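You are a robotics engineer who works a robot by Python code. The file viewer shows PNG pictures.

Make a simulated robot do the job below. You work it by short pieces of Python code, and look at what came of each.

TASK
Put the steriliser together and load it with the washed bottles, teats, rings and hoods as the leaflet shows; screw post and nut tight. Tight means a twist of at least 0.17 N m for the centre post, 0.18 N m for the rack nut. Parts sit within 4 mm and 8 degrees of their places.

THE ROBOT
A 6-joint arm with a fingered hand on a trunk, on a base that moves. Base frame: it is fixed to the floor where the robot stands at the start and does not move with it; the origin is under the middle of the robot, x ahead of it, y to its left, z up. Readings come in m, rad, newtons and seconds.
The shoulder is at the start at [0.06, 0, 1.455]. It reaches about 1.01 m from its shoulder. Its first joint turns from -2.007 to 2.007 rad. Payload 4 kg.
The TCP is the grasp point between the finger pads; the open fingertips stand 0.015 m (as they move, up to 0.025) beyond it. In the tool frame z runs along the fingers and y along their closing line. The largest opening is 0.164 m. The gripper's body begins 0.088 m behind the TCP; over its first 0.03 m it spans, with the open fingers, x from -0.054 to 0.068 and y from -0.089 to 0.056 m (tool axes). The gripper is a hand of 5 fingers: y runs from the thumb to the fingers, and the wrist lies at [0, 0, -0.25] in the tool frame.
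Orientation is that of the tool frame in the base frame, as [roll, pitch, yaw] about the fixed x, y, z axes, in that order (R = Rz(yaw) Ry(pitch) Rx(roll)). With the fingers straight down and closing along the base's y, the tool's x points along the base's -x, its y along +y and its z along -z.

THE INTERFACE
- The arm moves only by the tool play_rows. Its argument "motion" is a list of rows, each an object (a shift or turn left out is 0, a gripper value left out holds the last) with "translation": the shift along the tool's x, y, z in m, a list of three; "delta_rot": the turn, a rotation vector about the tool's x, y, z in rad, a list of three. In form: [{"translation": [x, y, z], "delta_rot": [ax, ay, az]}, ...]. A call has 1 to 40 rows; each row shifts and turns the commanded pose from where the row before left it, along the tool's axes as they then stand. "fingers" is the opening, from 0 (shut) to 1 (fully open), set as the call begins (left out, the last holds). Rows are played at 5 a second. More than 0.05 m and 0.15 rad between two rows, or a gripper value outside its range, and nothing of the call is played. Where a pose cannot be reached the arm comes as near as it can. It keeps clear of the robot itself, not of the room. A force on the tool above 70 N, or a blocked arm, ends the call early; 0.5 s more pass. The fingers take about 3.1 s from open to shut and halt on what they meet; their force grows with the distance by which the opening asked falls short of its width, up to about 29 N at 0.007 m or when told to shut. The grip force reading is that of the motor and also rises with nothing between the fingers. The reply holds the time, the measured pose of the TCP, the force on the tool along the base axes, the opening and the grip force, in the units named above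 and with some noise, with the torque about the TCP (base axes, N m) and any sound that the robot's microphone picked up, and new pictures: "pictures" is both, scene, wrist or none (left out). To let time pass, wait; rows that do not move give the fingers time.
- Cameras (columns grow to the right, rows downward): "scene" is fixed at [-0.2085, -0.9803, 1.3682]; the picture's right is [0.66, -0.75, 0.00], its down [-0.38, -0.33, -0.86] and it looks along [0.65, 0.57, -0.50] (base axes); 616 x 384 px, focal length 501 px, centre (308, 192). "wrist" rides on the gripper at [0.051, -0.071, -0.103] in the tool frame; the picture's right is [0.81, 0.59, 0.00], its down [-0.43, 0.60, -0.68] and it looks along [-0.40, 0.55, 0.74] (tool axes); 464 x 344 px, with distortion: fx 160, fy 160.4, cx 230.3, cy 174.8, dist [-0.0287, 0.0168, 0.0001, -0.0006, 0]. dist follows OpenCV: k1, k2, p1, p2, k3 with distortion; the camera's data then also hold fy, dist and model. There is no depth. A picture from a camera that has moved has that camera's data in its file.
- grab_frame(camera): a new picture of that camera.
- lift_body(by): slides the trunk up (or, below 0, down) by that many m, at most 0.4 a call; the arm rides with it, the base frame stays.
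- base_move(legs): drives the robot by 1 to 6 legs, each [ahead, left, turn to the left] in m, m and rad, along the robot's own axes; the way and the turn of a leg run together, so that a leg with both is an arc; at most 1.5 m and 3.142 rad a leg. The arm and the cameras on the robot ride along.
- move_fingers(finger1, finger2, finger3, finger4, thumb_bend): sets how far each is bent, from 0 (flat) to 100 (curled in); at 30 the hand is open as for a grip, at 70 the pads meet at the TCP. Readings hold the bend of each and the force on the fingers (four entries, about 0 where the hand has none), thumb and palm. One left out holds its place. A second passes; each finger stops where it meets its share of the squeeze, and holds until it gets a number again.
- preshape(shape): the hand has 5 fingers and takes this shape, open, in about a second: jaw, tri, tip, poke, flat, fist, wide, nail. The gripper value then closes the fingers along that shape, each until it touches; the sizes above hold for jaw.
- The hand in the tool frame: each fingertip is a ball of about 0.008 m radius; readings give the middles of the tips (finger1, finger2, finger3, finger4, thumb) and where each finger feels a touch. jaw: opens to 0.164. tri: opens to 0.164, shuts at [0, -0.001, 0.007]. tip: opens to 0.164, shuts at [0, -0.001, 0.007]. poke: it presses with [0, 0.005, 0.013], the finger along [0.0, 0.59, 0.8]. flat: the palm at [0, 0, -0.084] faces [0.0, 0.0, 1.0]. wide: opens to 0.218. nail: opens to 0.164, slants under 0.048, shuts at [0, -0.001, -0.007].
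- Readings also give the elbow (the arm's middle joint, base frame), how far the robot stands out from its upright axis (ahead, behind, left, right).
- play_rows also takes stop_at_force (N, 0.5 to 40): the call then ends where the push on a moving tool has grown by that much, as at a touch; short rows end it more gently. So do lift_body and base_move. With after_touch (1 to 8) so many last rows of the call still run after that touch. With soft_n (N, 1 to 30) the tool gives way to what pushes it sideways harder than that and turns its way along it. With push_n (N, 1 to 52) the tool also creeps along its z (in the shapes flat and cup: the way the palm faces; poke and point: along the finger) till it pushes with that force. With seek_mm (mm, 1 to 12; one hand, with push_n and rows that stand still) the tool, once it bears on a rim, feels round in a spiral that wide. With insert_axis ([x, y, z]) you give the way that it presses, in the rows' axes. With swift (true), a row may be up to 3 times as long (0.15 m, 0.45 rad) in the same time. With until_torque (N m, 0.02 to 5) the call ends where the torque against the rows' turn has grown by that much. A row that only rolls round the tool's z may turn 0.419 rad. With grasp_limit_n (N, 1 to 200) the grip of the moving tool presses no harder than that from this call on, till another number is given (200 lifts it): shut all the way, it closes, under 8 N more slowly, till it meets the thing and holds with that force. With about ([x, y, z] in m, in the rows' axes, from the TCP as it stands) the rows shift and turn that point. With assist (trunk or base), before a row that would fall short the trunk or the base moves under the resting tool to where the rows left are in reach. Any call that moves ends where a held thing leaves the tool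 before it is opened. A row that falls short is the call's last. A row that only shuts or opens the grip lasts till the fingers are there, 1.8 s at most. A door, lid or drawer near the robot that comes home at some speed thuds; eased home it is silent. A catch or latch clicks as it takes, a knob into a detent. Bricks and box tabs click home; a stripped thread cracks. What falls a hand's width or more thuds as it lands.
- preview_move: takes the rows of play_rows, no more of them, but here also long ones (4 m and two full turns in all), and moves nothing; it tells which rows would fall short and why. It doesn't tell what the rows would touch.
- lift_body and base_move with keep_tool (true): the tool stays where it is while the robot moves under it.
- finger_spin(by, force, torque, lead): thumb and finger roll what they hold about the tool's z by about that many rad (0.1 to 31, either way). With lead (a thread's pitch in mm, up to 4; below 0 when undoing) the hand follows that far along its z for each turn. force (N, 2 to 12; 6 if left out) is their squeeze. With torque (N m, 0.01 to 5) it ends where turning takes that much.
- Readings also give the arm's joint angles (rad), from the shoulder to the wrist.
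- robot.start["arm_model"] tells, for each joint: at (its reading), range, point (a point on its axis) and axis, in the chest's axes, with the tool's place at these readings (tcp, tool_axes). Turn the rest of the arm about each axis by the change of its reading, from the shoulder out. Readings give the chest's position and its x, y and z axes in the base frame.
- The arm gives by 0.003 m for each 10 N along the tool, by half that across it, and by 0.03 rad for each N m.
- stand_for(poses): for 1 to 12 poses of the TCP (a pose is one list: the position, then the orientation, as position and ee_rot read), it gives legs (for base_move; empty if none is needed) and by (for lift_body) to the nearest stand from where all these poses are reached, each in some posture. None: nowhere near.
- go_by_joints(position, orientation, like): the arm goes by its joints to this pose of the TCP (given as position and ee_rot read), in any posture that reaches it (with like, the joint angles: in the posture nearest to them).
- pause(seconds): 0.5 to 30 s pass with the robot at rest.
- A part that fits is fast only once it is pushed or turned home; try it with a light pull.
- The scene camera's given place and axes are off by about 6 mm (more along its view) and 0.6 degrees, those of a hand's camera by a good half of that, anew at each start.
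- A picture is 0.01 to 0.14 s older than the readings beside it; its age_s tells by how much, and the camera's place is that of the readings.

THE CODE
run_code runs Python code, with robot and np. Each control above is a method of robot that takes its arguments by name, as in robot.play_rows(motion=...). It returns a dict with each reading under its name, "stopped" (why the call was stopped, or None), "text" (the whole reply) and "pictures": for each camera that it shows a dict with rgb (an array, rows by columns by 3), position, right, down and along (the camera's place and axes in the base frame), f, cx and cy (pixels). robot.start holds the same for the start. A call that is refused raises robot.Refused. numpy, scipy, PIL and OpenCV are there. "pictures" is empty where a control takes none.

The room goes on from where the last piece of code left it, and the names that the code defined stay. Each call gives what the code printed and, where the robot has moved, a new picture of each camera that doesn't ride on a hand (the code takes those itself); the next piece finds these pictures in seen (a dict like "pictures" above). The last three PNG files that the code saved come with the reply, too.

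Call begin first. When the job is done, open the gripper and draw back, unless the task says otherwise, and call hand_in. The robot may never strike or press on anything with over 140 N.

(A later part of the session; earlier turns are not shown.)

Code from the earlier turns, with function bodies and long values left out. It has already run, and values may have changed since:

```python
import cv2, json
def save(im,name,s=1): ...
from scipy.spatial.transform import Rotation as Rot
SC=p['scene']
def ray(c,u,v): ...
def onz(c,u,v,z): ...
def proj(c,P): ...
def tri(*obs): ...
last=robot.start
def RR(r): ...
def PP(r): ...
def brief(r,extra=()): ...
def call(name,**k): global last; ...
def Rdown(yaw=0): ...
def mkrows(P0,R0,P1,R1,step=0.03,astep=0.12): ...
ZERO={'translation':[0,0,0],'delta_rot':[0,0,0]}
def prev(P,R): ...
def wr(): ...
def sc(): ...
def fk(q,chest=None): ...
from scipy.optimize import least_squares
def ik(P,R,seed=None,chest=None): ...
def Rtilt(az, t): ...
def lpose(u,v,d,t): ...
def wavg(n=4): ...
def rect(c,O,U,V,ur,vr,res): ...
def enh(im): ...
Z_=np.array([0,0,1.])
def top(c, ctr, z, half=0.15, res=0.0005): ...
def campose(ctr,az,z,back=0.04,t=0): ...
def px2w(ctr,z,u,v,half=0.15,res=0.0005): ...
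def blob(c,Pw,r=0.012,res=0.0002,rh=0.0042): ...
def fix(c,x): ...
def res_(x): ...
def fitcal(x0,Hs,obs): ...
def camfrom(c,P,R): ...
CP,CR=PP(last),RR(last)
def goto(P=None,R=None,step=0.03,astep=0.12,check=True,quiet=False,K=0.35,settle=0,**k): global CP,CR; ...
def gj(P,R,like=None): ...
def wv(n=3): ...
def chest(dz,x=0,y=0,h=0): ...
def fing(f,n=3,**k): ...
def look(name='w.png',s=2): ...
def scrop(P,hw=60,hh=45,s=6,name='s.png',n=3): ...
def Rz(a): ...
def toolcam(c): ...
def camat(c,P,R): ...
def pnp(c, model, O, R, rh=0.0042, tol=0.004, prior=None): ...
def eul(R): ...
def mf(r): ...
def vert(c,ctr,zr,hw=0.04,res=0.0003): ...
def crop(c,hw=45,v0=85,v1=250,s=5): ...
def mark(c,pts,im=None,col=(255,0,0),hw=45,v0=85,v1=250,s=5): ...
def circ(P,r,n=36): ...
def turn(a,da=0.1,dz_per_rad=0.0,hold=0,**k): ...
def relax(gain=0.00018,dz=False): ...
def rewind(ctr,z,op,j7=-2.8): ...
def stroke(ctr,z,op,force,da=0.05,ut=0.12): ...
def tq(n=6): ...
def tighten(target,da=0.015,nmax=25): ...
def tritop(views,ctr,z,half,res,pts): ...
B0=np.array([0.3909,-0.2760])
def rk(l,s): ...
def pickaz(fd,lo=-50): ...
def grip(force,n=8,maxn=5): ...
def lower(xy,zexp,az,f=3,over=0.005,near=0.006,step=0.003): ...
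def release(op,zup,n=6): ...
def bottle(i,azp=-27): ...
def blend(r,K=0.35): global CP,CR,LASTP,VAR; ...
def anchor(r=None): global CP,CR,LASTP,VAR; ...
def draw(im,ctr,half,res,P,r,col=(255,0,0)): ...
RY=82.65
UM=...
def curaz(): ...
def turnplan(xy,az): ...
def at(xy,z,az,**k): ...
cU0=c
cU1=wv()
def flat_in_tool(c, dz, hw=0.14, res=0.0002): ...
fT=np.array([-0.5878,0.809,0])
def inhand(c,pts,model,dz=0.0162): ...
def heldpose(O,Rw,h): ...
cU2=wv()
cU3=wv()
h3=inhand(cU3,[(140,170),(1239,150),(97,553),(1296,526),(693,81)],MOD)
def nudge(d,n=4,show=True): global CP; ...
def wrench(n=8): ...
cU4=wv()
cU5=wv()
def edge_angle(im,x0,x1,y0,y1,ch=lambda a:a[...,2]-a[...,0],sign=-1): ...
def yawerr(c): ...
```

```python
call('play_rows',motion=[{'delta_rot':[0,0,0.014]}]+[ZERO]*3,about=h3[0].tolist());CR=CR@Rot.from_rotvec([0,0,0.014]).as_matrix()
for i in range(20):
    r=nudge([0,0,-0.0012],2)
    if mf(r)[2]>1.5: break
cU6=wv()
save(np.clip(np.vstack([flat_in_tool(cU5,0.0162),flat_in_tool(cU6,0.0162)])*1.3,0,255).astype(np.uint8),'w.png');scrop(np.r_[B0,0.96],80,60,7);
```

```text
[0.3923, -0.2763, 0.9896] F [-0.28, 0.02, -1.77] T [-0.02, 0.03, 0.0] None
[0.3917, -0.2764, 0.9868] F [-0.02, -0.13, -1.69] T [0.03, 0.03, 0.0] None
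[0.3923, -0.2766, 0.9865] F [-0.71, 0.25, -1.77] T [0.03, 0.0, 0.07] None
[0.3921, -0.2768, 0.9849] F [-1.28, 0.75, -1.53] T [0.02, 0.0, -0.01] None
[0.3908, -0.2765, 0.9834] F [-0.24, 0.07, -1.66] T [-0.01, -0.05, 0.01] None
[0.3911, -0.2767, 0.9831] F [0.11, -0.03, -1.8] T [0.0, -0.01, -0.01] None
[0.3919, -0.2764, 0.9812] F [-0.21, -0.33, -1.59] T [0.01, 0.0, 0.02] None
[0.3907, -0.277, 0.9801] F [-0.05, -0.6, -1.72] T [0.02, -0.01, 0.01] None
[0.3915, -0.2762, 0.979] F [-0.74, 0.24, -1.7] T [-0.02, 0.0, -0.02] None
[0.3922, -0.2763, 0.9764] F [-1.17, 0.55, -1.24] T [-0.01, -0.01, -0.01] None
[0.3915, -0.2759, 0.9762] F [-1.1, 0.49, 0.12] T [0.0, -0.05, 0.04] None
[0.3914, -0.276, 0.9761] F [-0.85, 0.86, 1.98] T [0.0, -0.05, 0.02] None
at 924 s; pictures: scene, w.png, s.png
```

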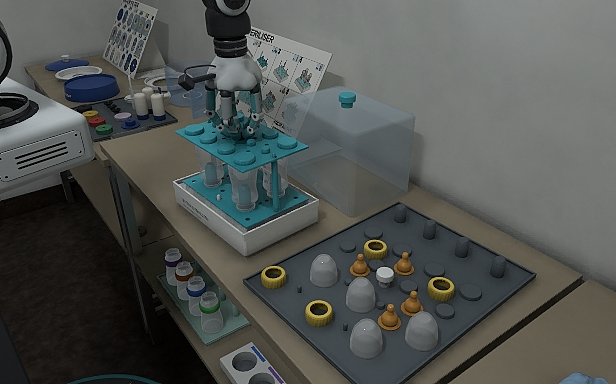

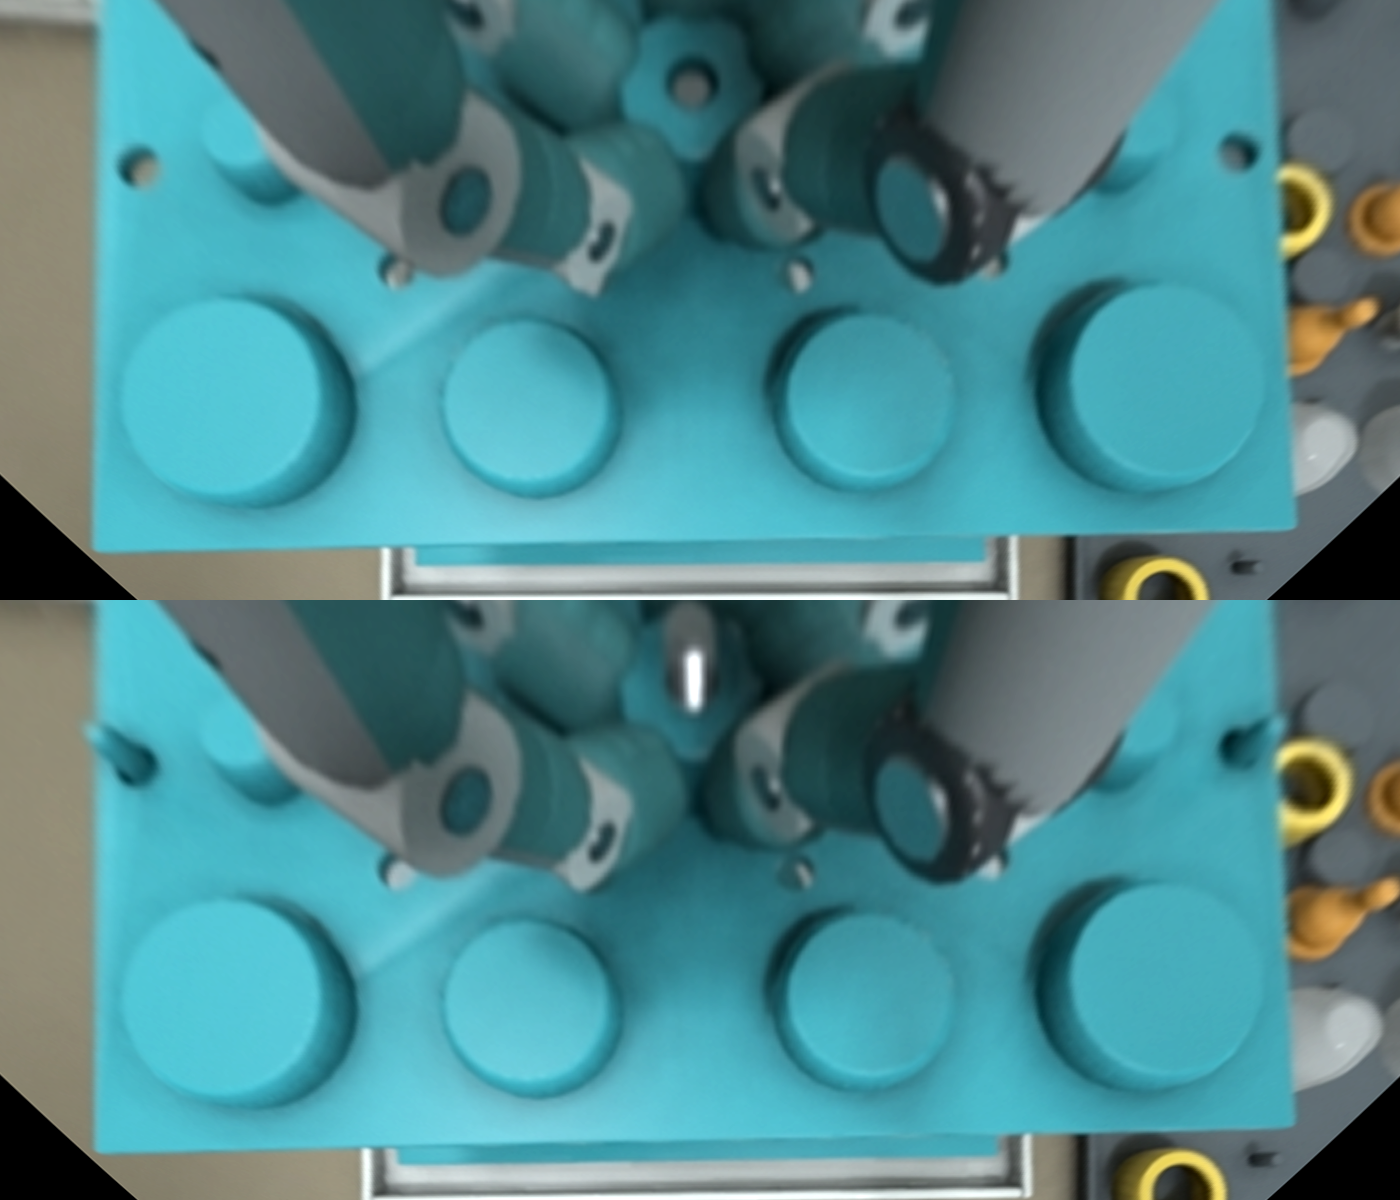

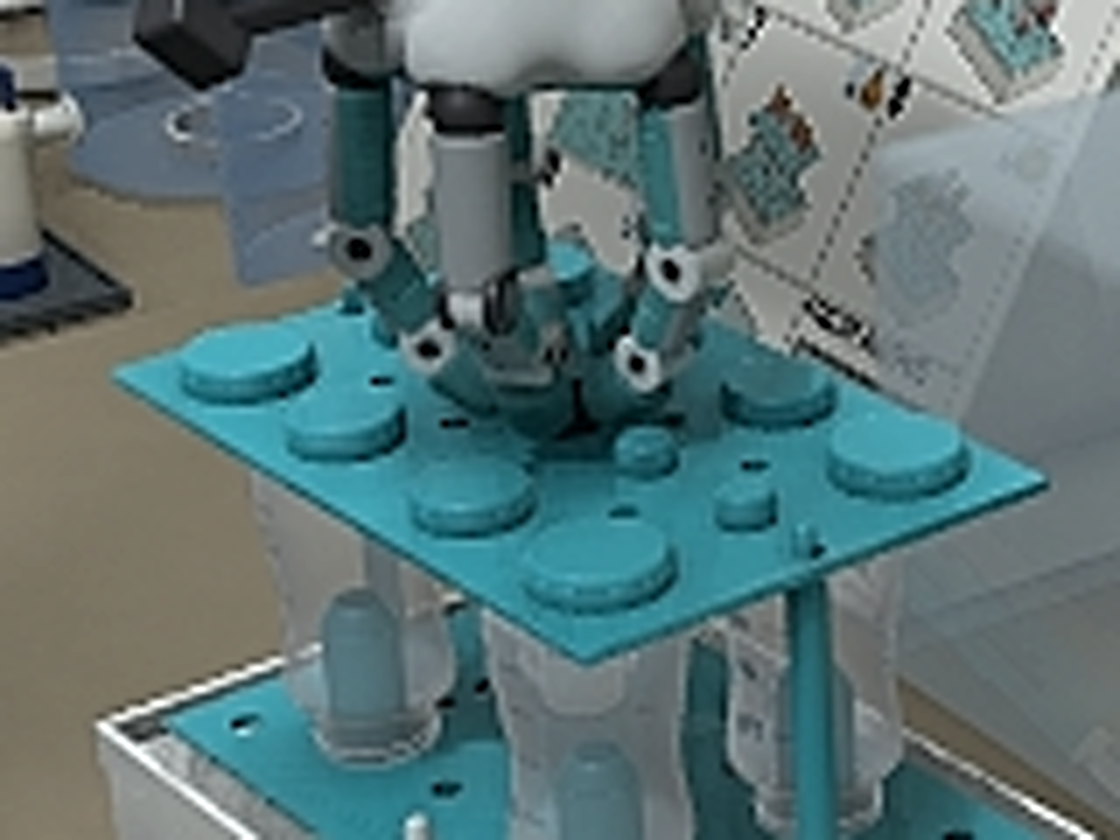

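```python
nudge([0,0,0.0007],2);anchor()
release(0.225,1.02)
at((0.36,-0.15),1.08,-7,quiet=True)
call('preshape',shape='fist')
h=last['robot x, y, heading'];d=Rot.from_euler('z',-h[2]).apply([-0.135-h[0],-0.44-h[1],0])
r=call('base_move',legs=[[float(d[0]),float(d[1]),0]]);anchor();brief(r,['robot x, y, heading','joint angles'])
TV=[]
for az,back in ((80,0.075),(-7,0.07),(-97,0.075),(-170,0.07)):
    P,R=campose(B0,az,1.17,back);at(P,P[2],az,quiet=True,settle=2);c=wv();TV.append(c)
    try:
        O,R,n,e=pnp(c,UM[2:],np.r_[B0,0.959],Rz(RY),rh=0.0036);print(O,eul(R),n,e)
    except Exception as ex: print(ex)
ims=[top(c,B0,0.966,0.14,0.00035) for c in TV]
save(np.vstack([np.hstack(ims[:2]),np.hstack(ims[2:])]),'r.png');scrop(np.r_[B0,0.92],80,70,6);
```

```text
[0.3914, -0.276, 0.9761] F [-0.57, 0.55, 1.78] T [-0.01, 0.0, 0.05] None
open 0.0373 [0.1, 0.0, 0.0, 0.0, 0.0, 0.0] [0.3, 0.3, -0.6]
t 935.7 stop None pos [0.2774, -0.4365, 1.0813] rot [3.14, 0.0, 2.075] F [-0.2, -0.2, -0.6] T [-0.02, 0.01, 0.06] op 0.0 gf 0.1 robot x, y, heading:[-0.1376, -0.4395, -0.003] joint angles:[-0.007, -0.084, 0.0, 2.316, 0.002, 0.908, -0.503]
[ 0.3905 -0.2755  0.9593] [ 0.0154 -0.0129 82.6417] 1 0.0
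[ 0.3901 -0.2758  0.961 ] [ 0.2833 -0.4092 82.7133] 3 0.0
[ 0.3914 -0.277   0.9613] [ 0.2987 -0.7438 83.0003] 3 0.02
[ 0.3908 -0.2764  0.9622] [ 0.3233 -0.0201 83.1368] 4 0.1
at 950 s; pictures: scene, r.png, s.png
```

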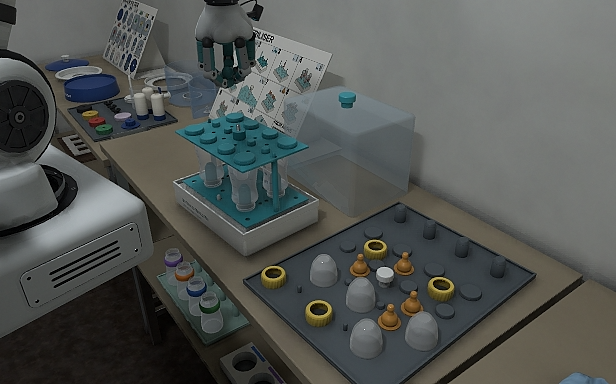

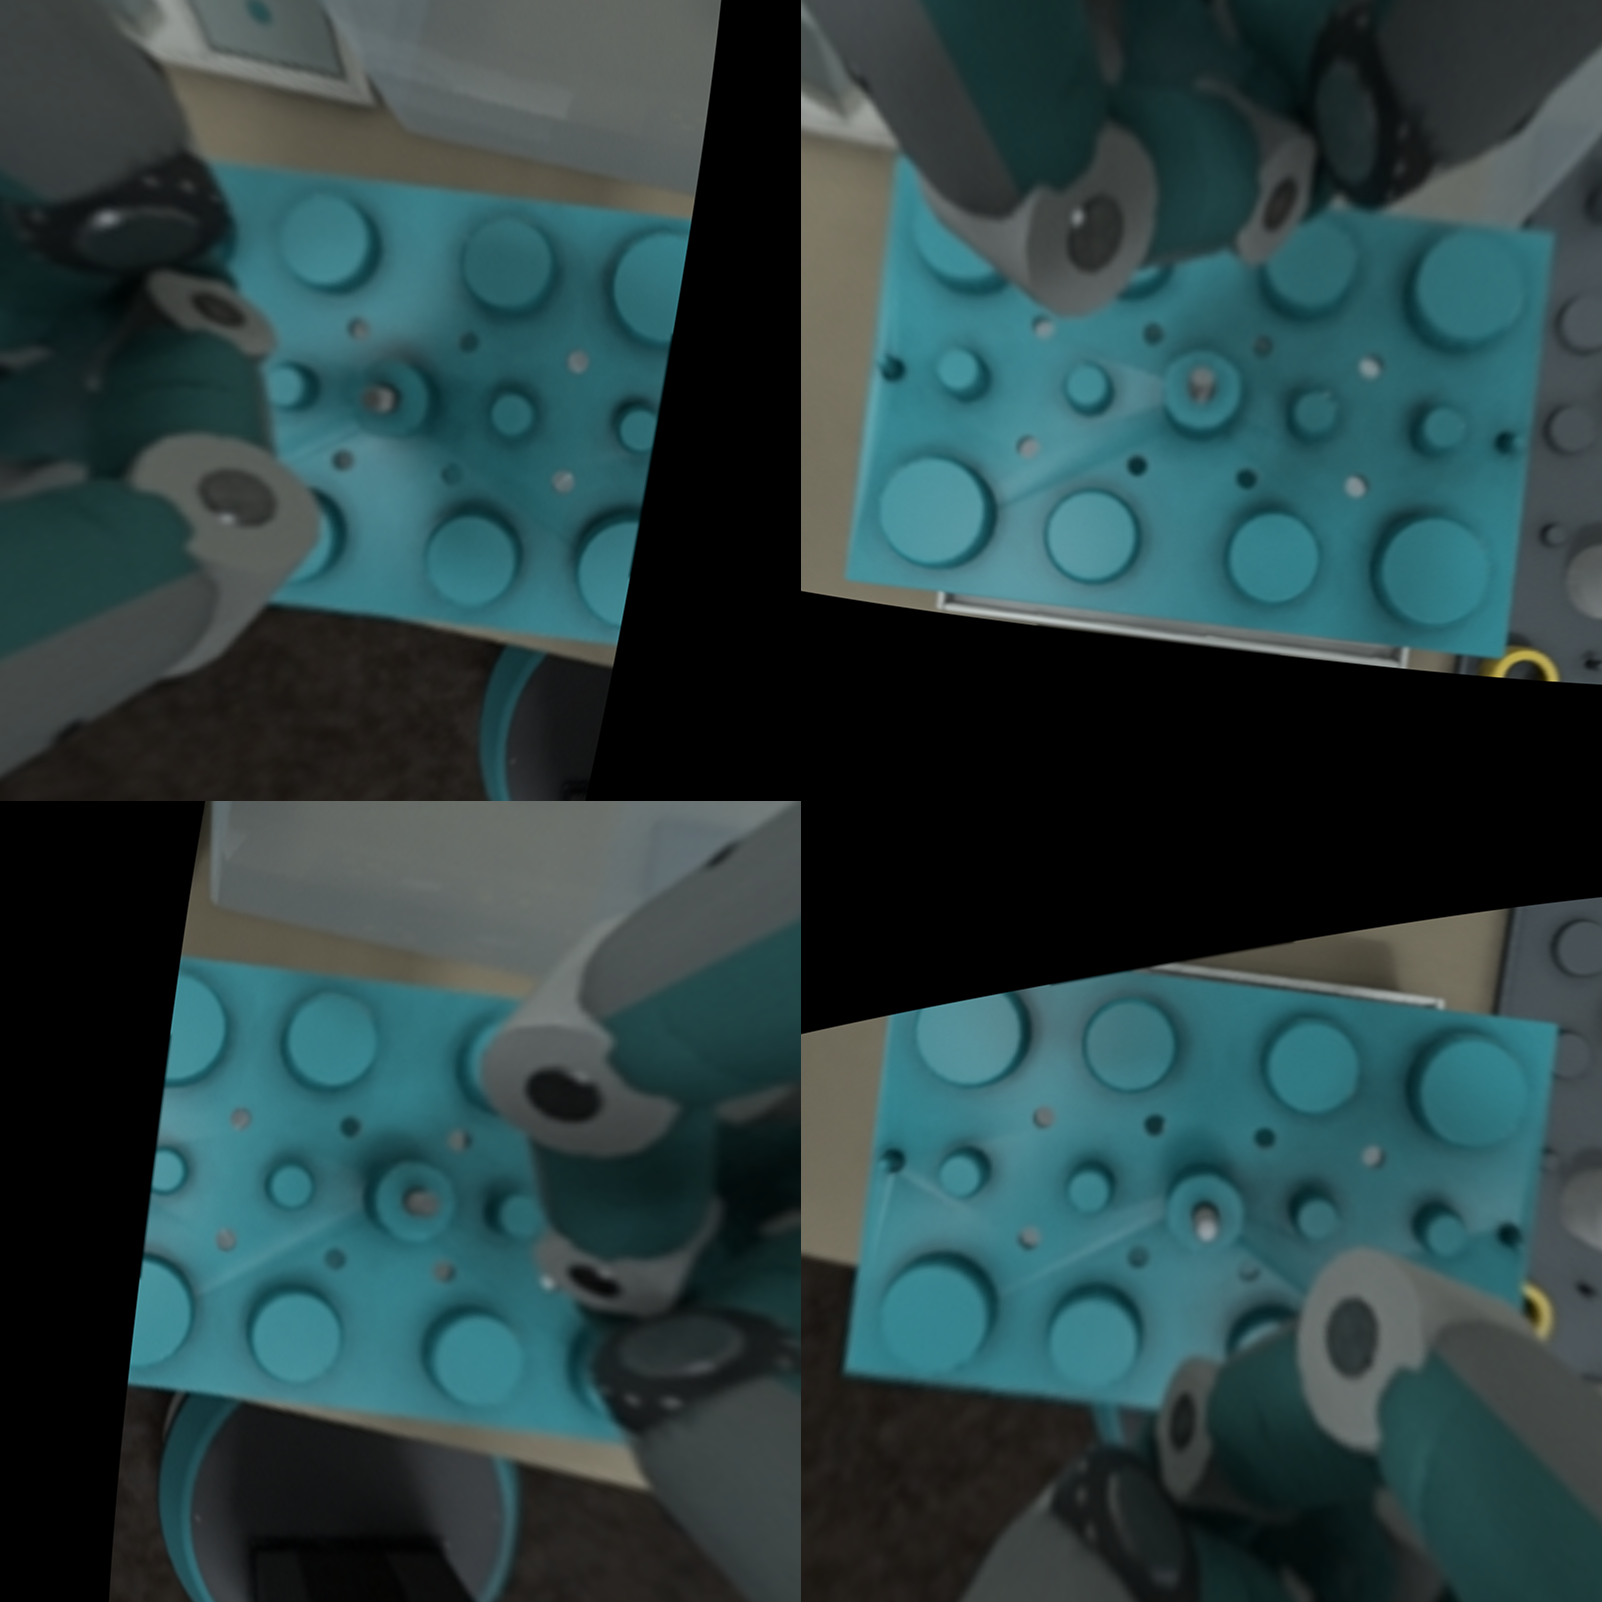

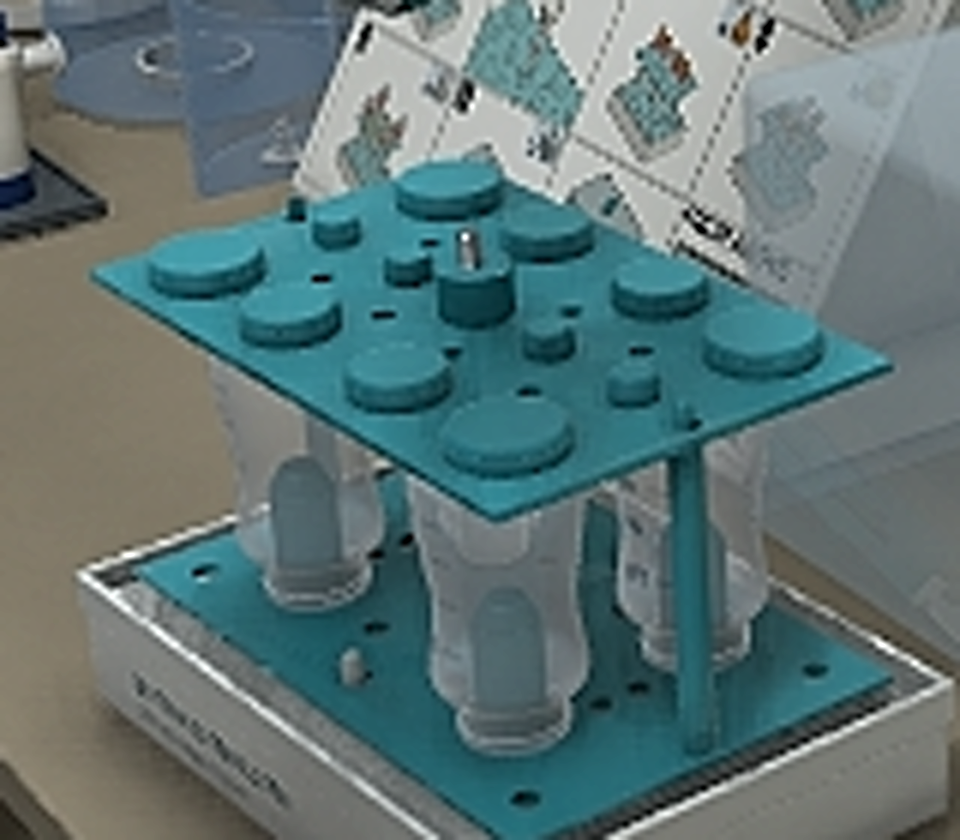

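```python
at((0.33,-0.55),1.07,-100,quiet=True)
call('preshape',shape='wide');call('preshape',shape='fist');print(last['bend'])
MV=[]
for cxy,az in (((0.47,-0.63),-175),((0.36,-0.52),-100),((0.26,-0.55),-95),((0.23,-0.66),-5),((0.31,-0.66),-5),((0.38,-0.75),85),((0.28,-0.72),85),((0.28,-0.58),85)):
    P,R=campose(cxy,az,1.02,0);q,e=ik(P,R,[0.4,0.5,0,2,0,0.6,np.radians(54-az)-1.97]);print(P,q,e)
    if len(MV)==0: at(P,1.07,az,quiet=True)
    if cxy==(0.28,-0.58): P,R=campose((0.27,-0.61),az,1.02,0)
    at(P,P[2],az,quiet=True,settle=2);MV.append(wv())
MC=(0.34,-0.62)
ims=[top(c,MC,0.80,0.17,0.0005) for c in MV]
save(np.vstack([np.hstack(ims[:2]),np.hstack(ims[2:4])]),'a.png');save(np.vstack([np.hstack(ims[4:6]),np.hstack(ims[6:])]),'b.png')
scrop(np.r_[MC,0.8],115,75,6);
```

```text
[81.0, 79.0, 81.0, 85.0, 92.0]
[ 0.383  -0.6381  0.917 ] [0.4088 0.5833 0.     1.9162 0.0031 0.6416 2.0101] 0.0
[ 0.3453 -0.6062  0.917 ] [0.376  0.494  0.     2.0772 0.0029 0.5692 0.734 ] 0.0
[ 0.2529 -0.6371  0.917 ] [0.5412 0.3721 0.     2.2954 0.0041 0.4734 0.4803] 0.0
[ 0.3171 -0.6671  0.917 ] [ 0.5248  0.496   0.      2.0707  0.0029  0.5744 -1.0729] 0.0
[ 0.3971 -0.6671  0.917 ] [ 0.4479  0.6289  0.      1.8278  0.0023  0.684  -0.9954] 0.0
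[ 0.3871 -0.6629  0.917 ] [ 0.4505  0.6082  0.      1.8659  0.0026  0.6663 -2.5691] 0.0
[ 0.2871 -0.6329  0.917 ] [ 0.4918  0.4187  0.      2.2085  0.0034  0.5133 -2.6112] 0.0
[ 0.2871 -0.4929  0.917 ] [ 0.1521  0.3389  0.      2.3494  0.0028  0.4522 -2.271 ] 0.0
at 978 s; pictures: scene, a.png, b.png, s.png
```

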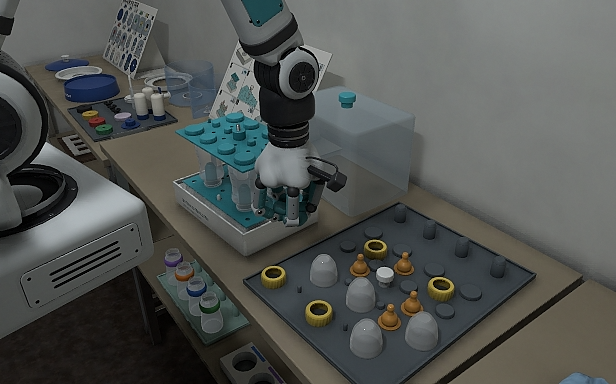

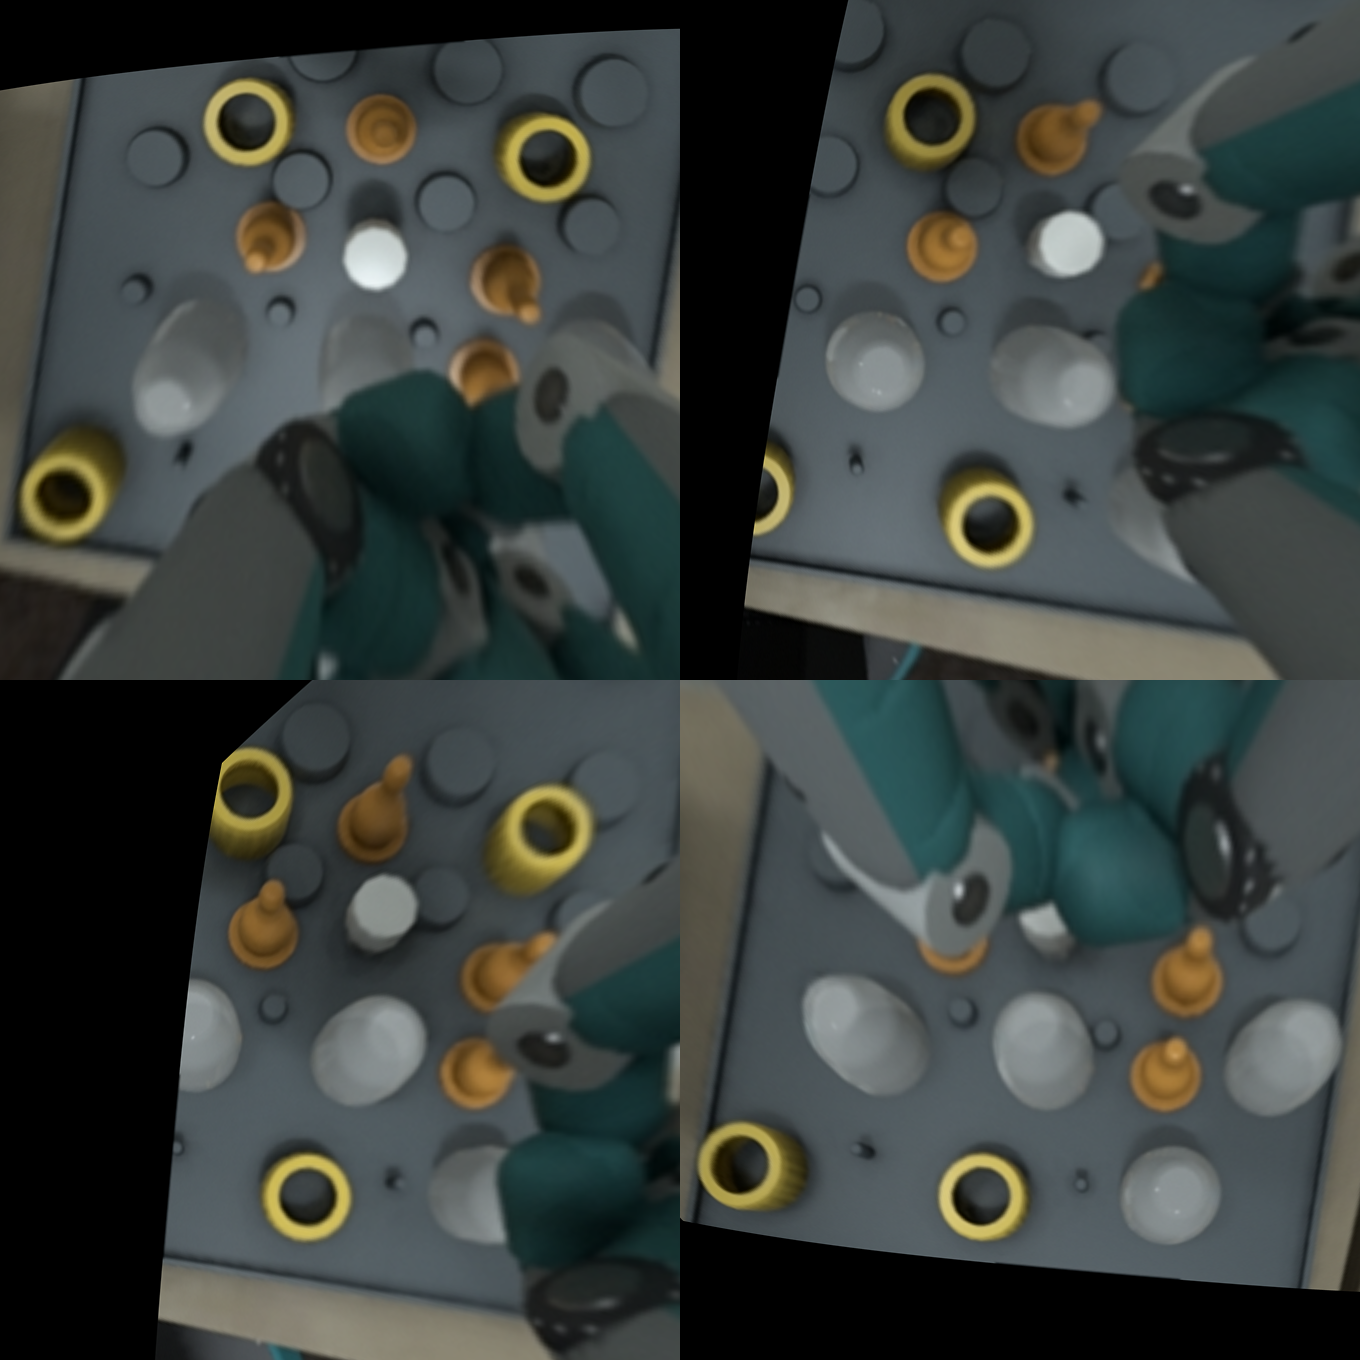

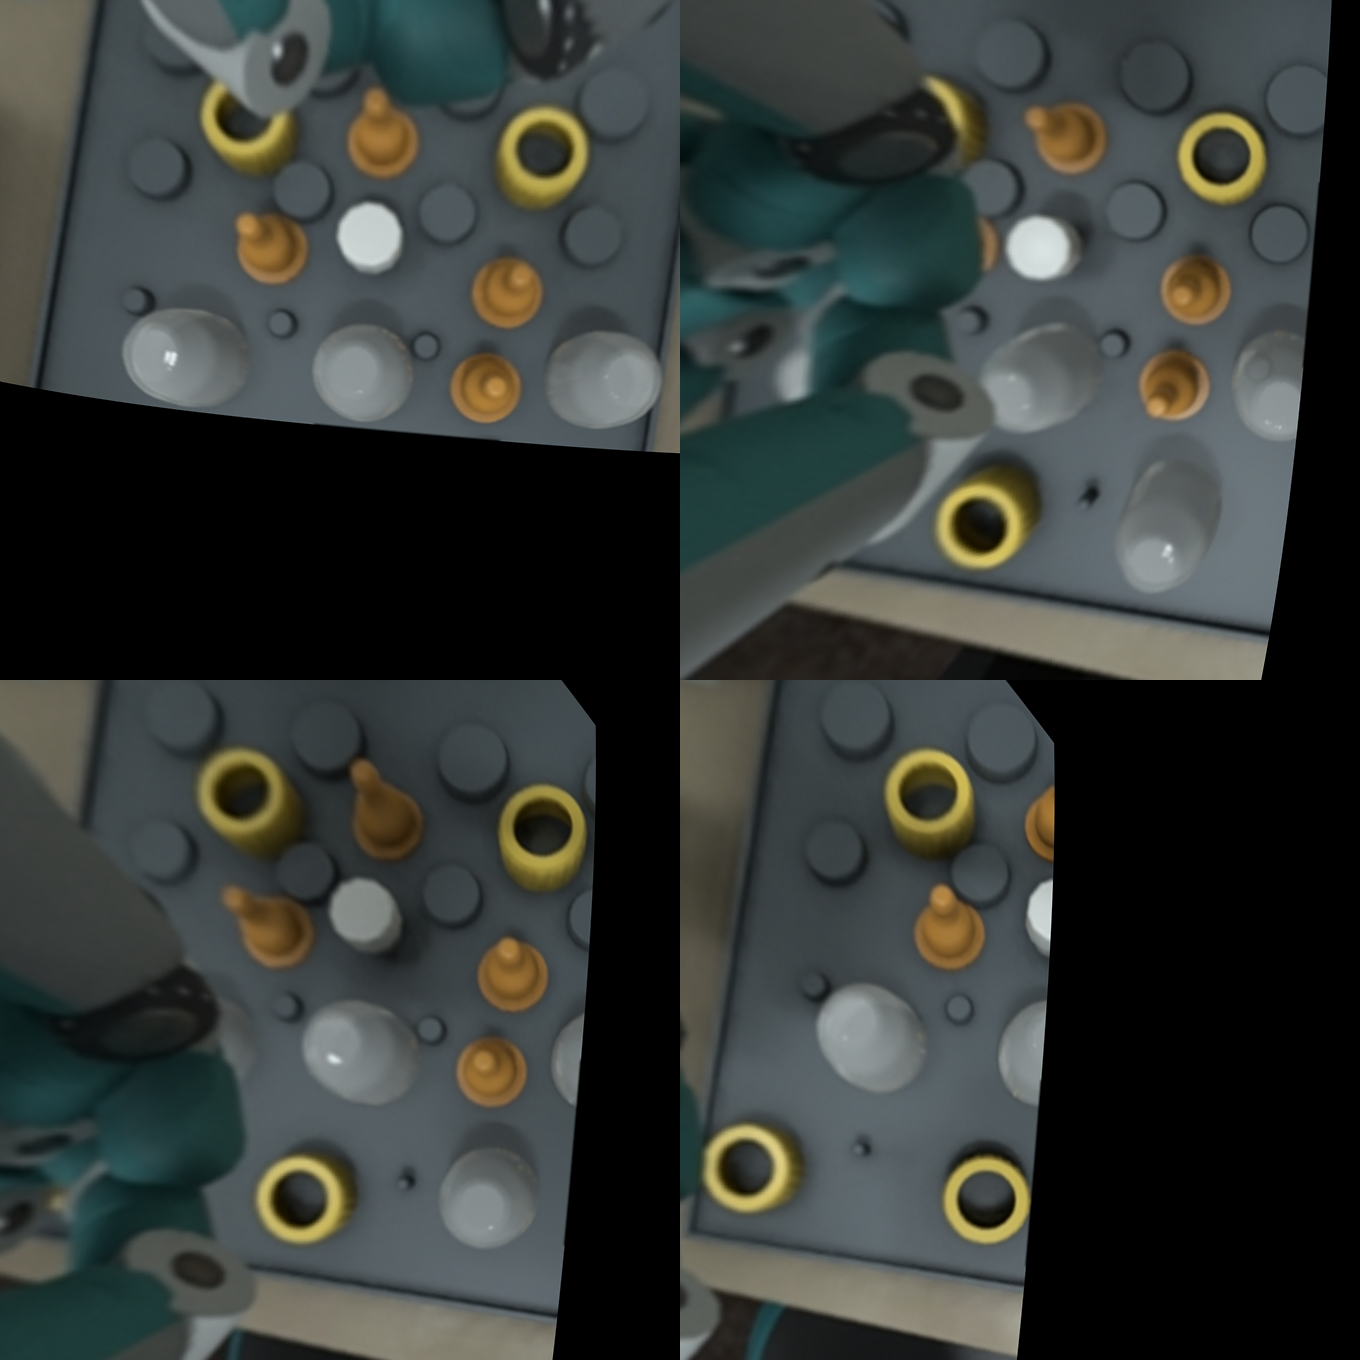

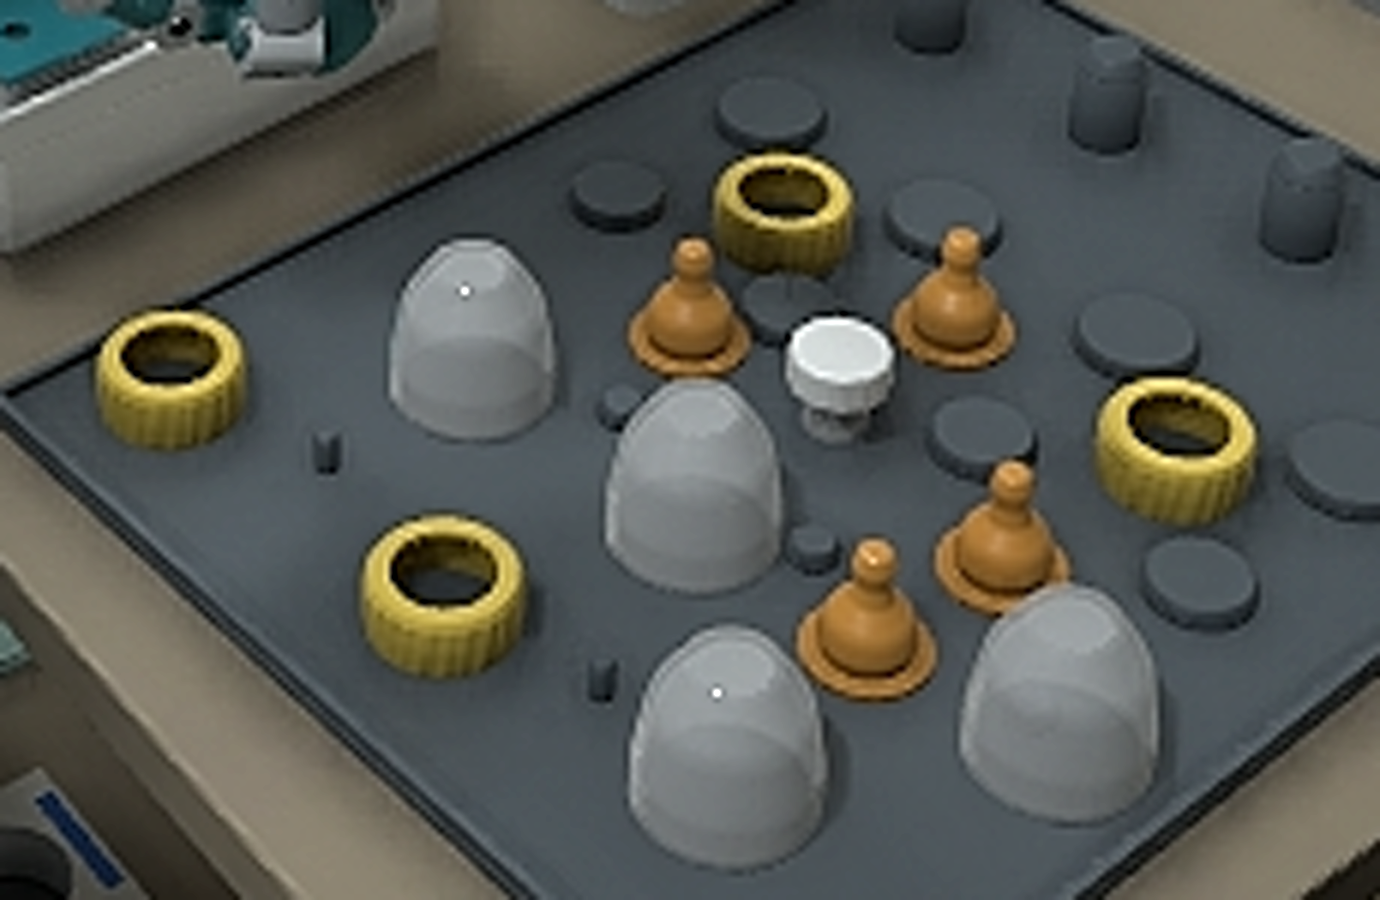

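```python
D={'nut':{0:(376,258),1:(392,242),2:(386,226),4:(370,235),5:(358,247),6:(362,230)},
'R1':{0:(246,122),1:(252,115),2:(250,110),6:(240,110),7:(249,111)},
'R2':{0:(547,159),2:(552,147),4:(545,150),5:(542,157),6:(542,147)},
'R3':{0:(62,496),3:(61,486),7:(67,487)},
'R4':{1:(310,524),2:(307,517),3:(302,517),5:(299,525),6:(300,519),7:(306,520)},
'T1':{0:(381,129),1:(371,139),2:(373,147),4:(382,141),5:(391,137),6:(388,143)},
'T1t':{0:(384,133),1:(408,113),2:(399,91),4:(376,103),5:(360,119),6:(363,94)},
'T2':{0:(270,236),1:(262,246),2:(263,253),4:(272,248),6:(279,252),7:(269,254)},
'T2t':{0:(256,261),1:(279,237),2:(272,213),4:(247,226),6:(235,219),7:(262,218)},
'T3':{0:(505,279),3:(508,300),4:(507,292),5:(516,289),6:(513,295)},
'T3t':{0:(528,312),3:(521,260),4:(521,276),5:(504,295),6:(509,270)},
'T4':{2:(475,392),3:(486,395),4:(486,387),5:(494,384),6:(491,391)},
'T4t':{3:(496,369),4:(495,386),5:(479,405),6:(484,381)},
'H1':{0:(163,404),1:(203,369),3:(152,329),4:(157,353),7:(177,338)},
'H2':{1:(406,385),2:(393,354),3:(352,343),4:(355,369),5:(326,399),6:(332,361)},
'H3':{3:(628,351),4:(631,376),5:(598,408)},
'H4':{3:(494,517),5:(471,560),6:(481,528)}}
PT_={}
for k,v in D.items():
    P,e=tritop(MV,MC,0.80,0.17,0.0005,v);PT_[k]=P;print(k,P,e)
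# side views from the post-pick picture (low camera) and the scene camera
SCI=dict(SC);SCI['rgb']=np.mean([sc()['rgb'] for i in range(6)],0).astype(np.uint8)
u0,v0=proj(SC,np.r_[MC,0.8]).astype(int)-[115,75]
sp={'nut':(840,348),'R1':(783,186),'R2':(1178,420),'R3':(170,350),'R4':(443,565),'T1t':(960,245),'T2t':(692,257),'T3t':(1013,481),'T4t':(875,558)}
W3=[PT_[k] for k in sp];Q=[np.array([u0+(u+.5)/6-.5,v0+(v+.5)/6-.5]) for u,v in sp.values()]
W3+=[np.array([0.3666,-0.0102,0.9175]),np.array([0.5818,-0.0658,0.9175]),np.array([0.3907,-0.2756,0.881])];Q+=[np.array([467,379])/3-1/3,np.array([726,321])/3-1/3,np.array([727,515])/3-1/3]
o=least_squares(lambda x:np.r_[(proj(fix(SC,x),np.array(W3))-np.array(Q)).ravel(),x[:3]*50,x[3:]*30],np.zeros(6),x_scale=0.001);print(o.x,np.round(o.fun,1));xs=o.x
SCF=fix(SCI,xs)
ims=[]
for k in ('nut','T3','R4','H4'):
    im=np.ascontiguousarray(np.clip(vert(SCF,PT_[k],(0.77,0.85),0.032,0.00015)*1.3,0,255).astype(np.uint8))
    for z in np.arange(0.78,0.85,0.01): cv2.line(im,(205,int((0.85-z)/0.00015)),(221,int((0.85-z)/0.00015)),(255,0,0),1)
    ims.append(im)
save(np.hstack(ims),'s.png')
```

```text
nut [ 0.3868 -0.6371  0.8156] [0.0005, 0.0002, 0.0006, 0.0003, 0.0008, 0.0001]
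R1 [ 0.4496 -0.5747  0.8063] [0.0001, 0.0003, 0.0003, 0.0004, 0.0008]
R2 [ 0.4312 -0.721   0.8063] [0.0003, 0.0001, 0.0004, 0.0014, 0.0007]
R3 [ 0.2665 -0.485   0.8047] [0.0006, 0.0005, 0.001]
R4 [ 0.251  -0.6028  0.8055] [0.0003, 0.0009, 0.0003, 0.0004, 0.0003, 0.0006]
T1 [ 0.4447 -0.6406  0.7902] [0.0003, 0.0004, 0.0004, 0.0006, 0.0005, 0.0007]
T1t [ 0.4446 -0.6406  0.8213] [0.0011, 0.0009, 0.0004, 0.0005, 0.001, 0.0009]
T2 [ 0.3887 -0.5832  0.7901] [0.0003, 0.0005, 0.0006, 0.0007, 0.0005, 0.0006]
T2t [ 0.3882 -0.583   0.8225] [0.0005, 0.0002, 0.0005, 0.0006, 0.0001, 0.0008]
T3 [ 0.3658 -0.7059  0.79  ] [0.0003, 0.0001, 0.0006, 0.0011, 0.0004]
T3t [ 0.3653 -0.7058  0.8222] [0.0002, 0.0003, 0.0009, 0.0012, 0.0002]
T4 [ 0.3161 -0.6944  0.7898] [0.0008, 0.0001, 0.0005, 0.001, 0.0001]
T4t [ 0.3159 -0.6945  0.8223] [0.0004, 0.0011, 0.0013, 0.0003]
H1 [ 0.3304 -0.547   0.8317] [0.0011, 0.0006, 0.0017, 0.0006, 0.0013]
H2 [ 0.3225 -0.6324  0.8338] [0.0014, 0.0008, 0.001, 0.0013, 0.0017, 0.0009]
H3 [ 0.3191 -0.7483  0.8353] [0.001, 0.0016, 0.0012]
H4 [ 0.2496 -0.6932  0.8275] [0.0008, 0.0006, 0.001]
[ 0.0027  0.0006 -0.0017 -0.0017 -0.0026 -0.0038] [ 0.2  0.   0.2  0.8 -0.3  0.8 -0.2  0.7 -0.   0.6  0.2  0.   0.1 -1.2 -0.1 -0.8 -0.  -0.8  0.1 -0.4 -0.2 -0.2  0.1  0.5  0.1  0.  -0.1 -0.  -0.1
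 -0.1]
at 978 s; pictures: s.png
```

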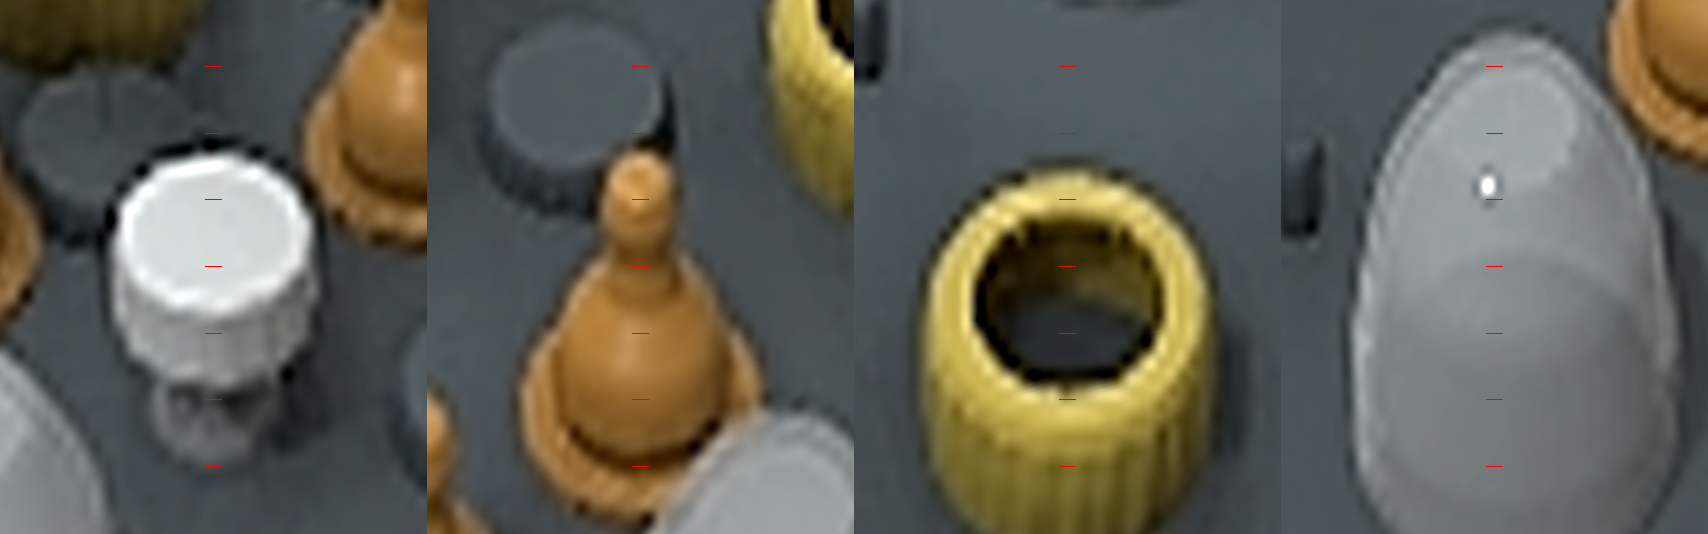

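```python
at((0.25,-0.62),1.08,0,quiet=True)
call('preshape',shape='jaw')
HP=np.array([0.15,-0.72,1.10])
vaz=np.degrees(np.arctan2(*(HP-SC['position'])[[1,0]]))
az=vaz-90   # finger3 points to the picture's right
at(HP,HP[2],az,quiet=True,settle=2)
ims=[]
for f in (0.07,0.2,0.33):
    r=fing(f,8,grasp_limit_n=10);cS=fix(sc(),xs);print(r['opening'],r['fingertips'][2])
    U=np.array([np.cos(np.radians(az)),np.sin(np.radians(az)),0])
    im=np.ascontiguousarray(np.clip(rect(cS,PP(r),U,Z_,(-0.02,0.09),(-0.025,0.12),0.0002)*1.4,0,255).astype(np.uint8))
    for x in np.arange(-0.02,0.09,0.01):
        for z in np.arange(-0.02,0.12,0.01): cv2.circle(im,(int(round((x+0.02)/0.0002)),int(round((0.12-z)/0.0002))),2 if abs(x)+abs(z)>1e-6 else 5,(255,0,0),-1)
    ims.append(im)
save(np.hstack(ims),'s.png')
```

```text
0.0116 [-0.0085, 0.0114, 0.0074]
0.0322 [-0.014, 0.0198, 0.0069]
0.0535 [-0.0202, 0.0275, 0.0067]
at 994 s; pictures: scene, s.png
```

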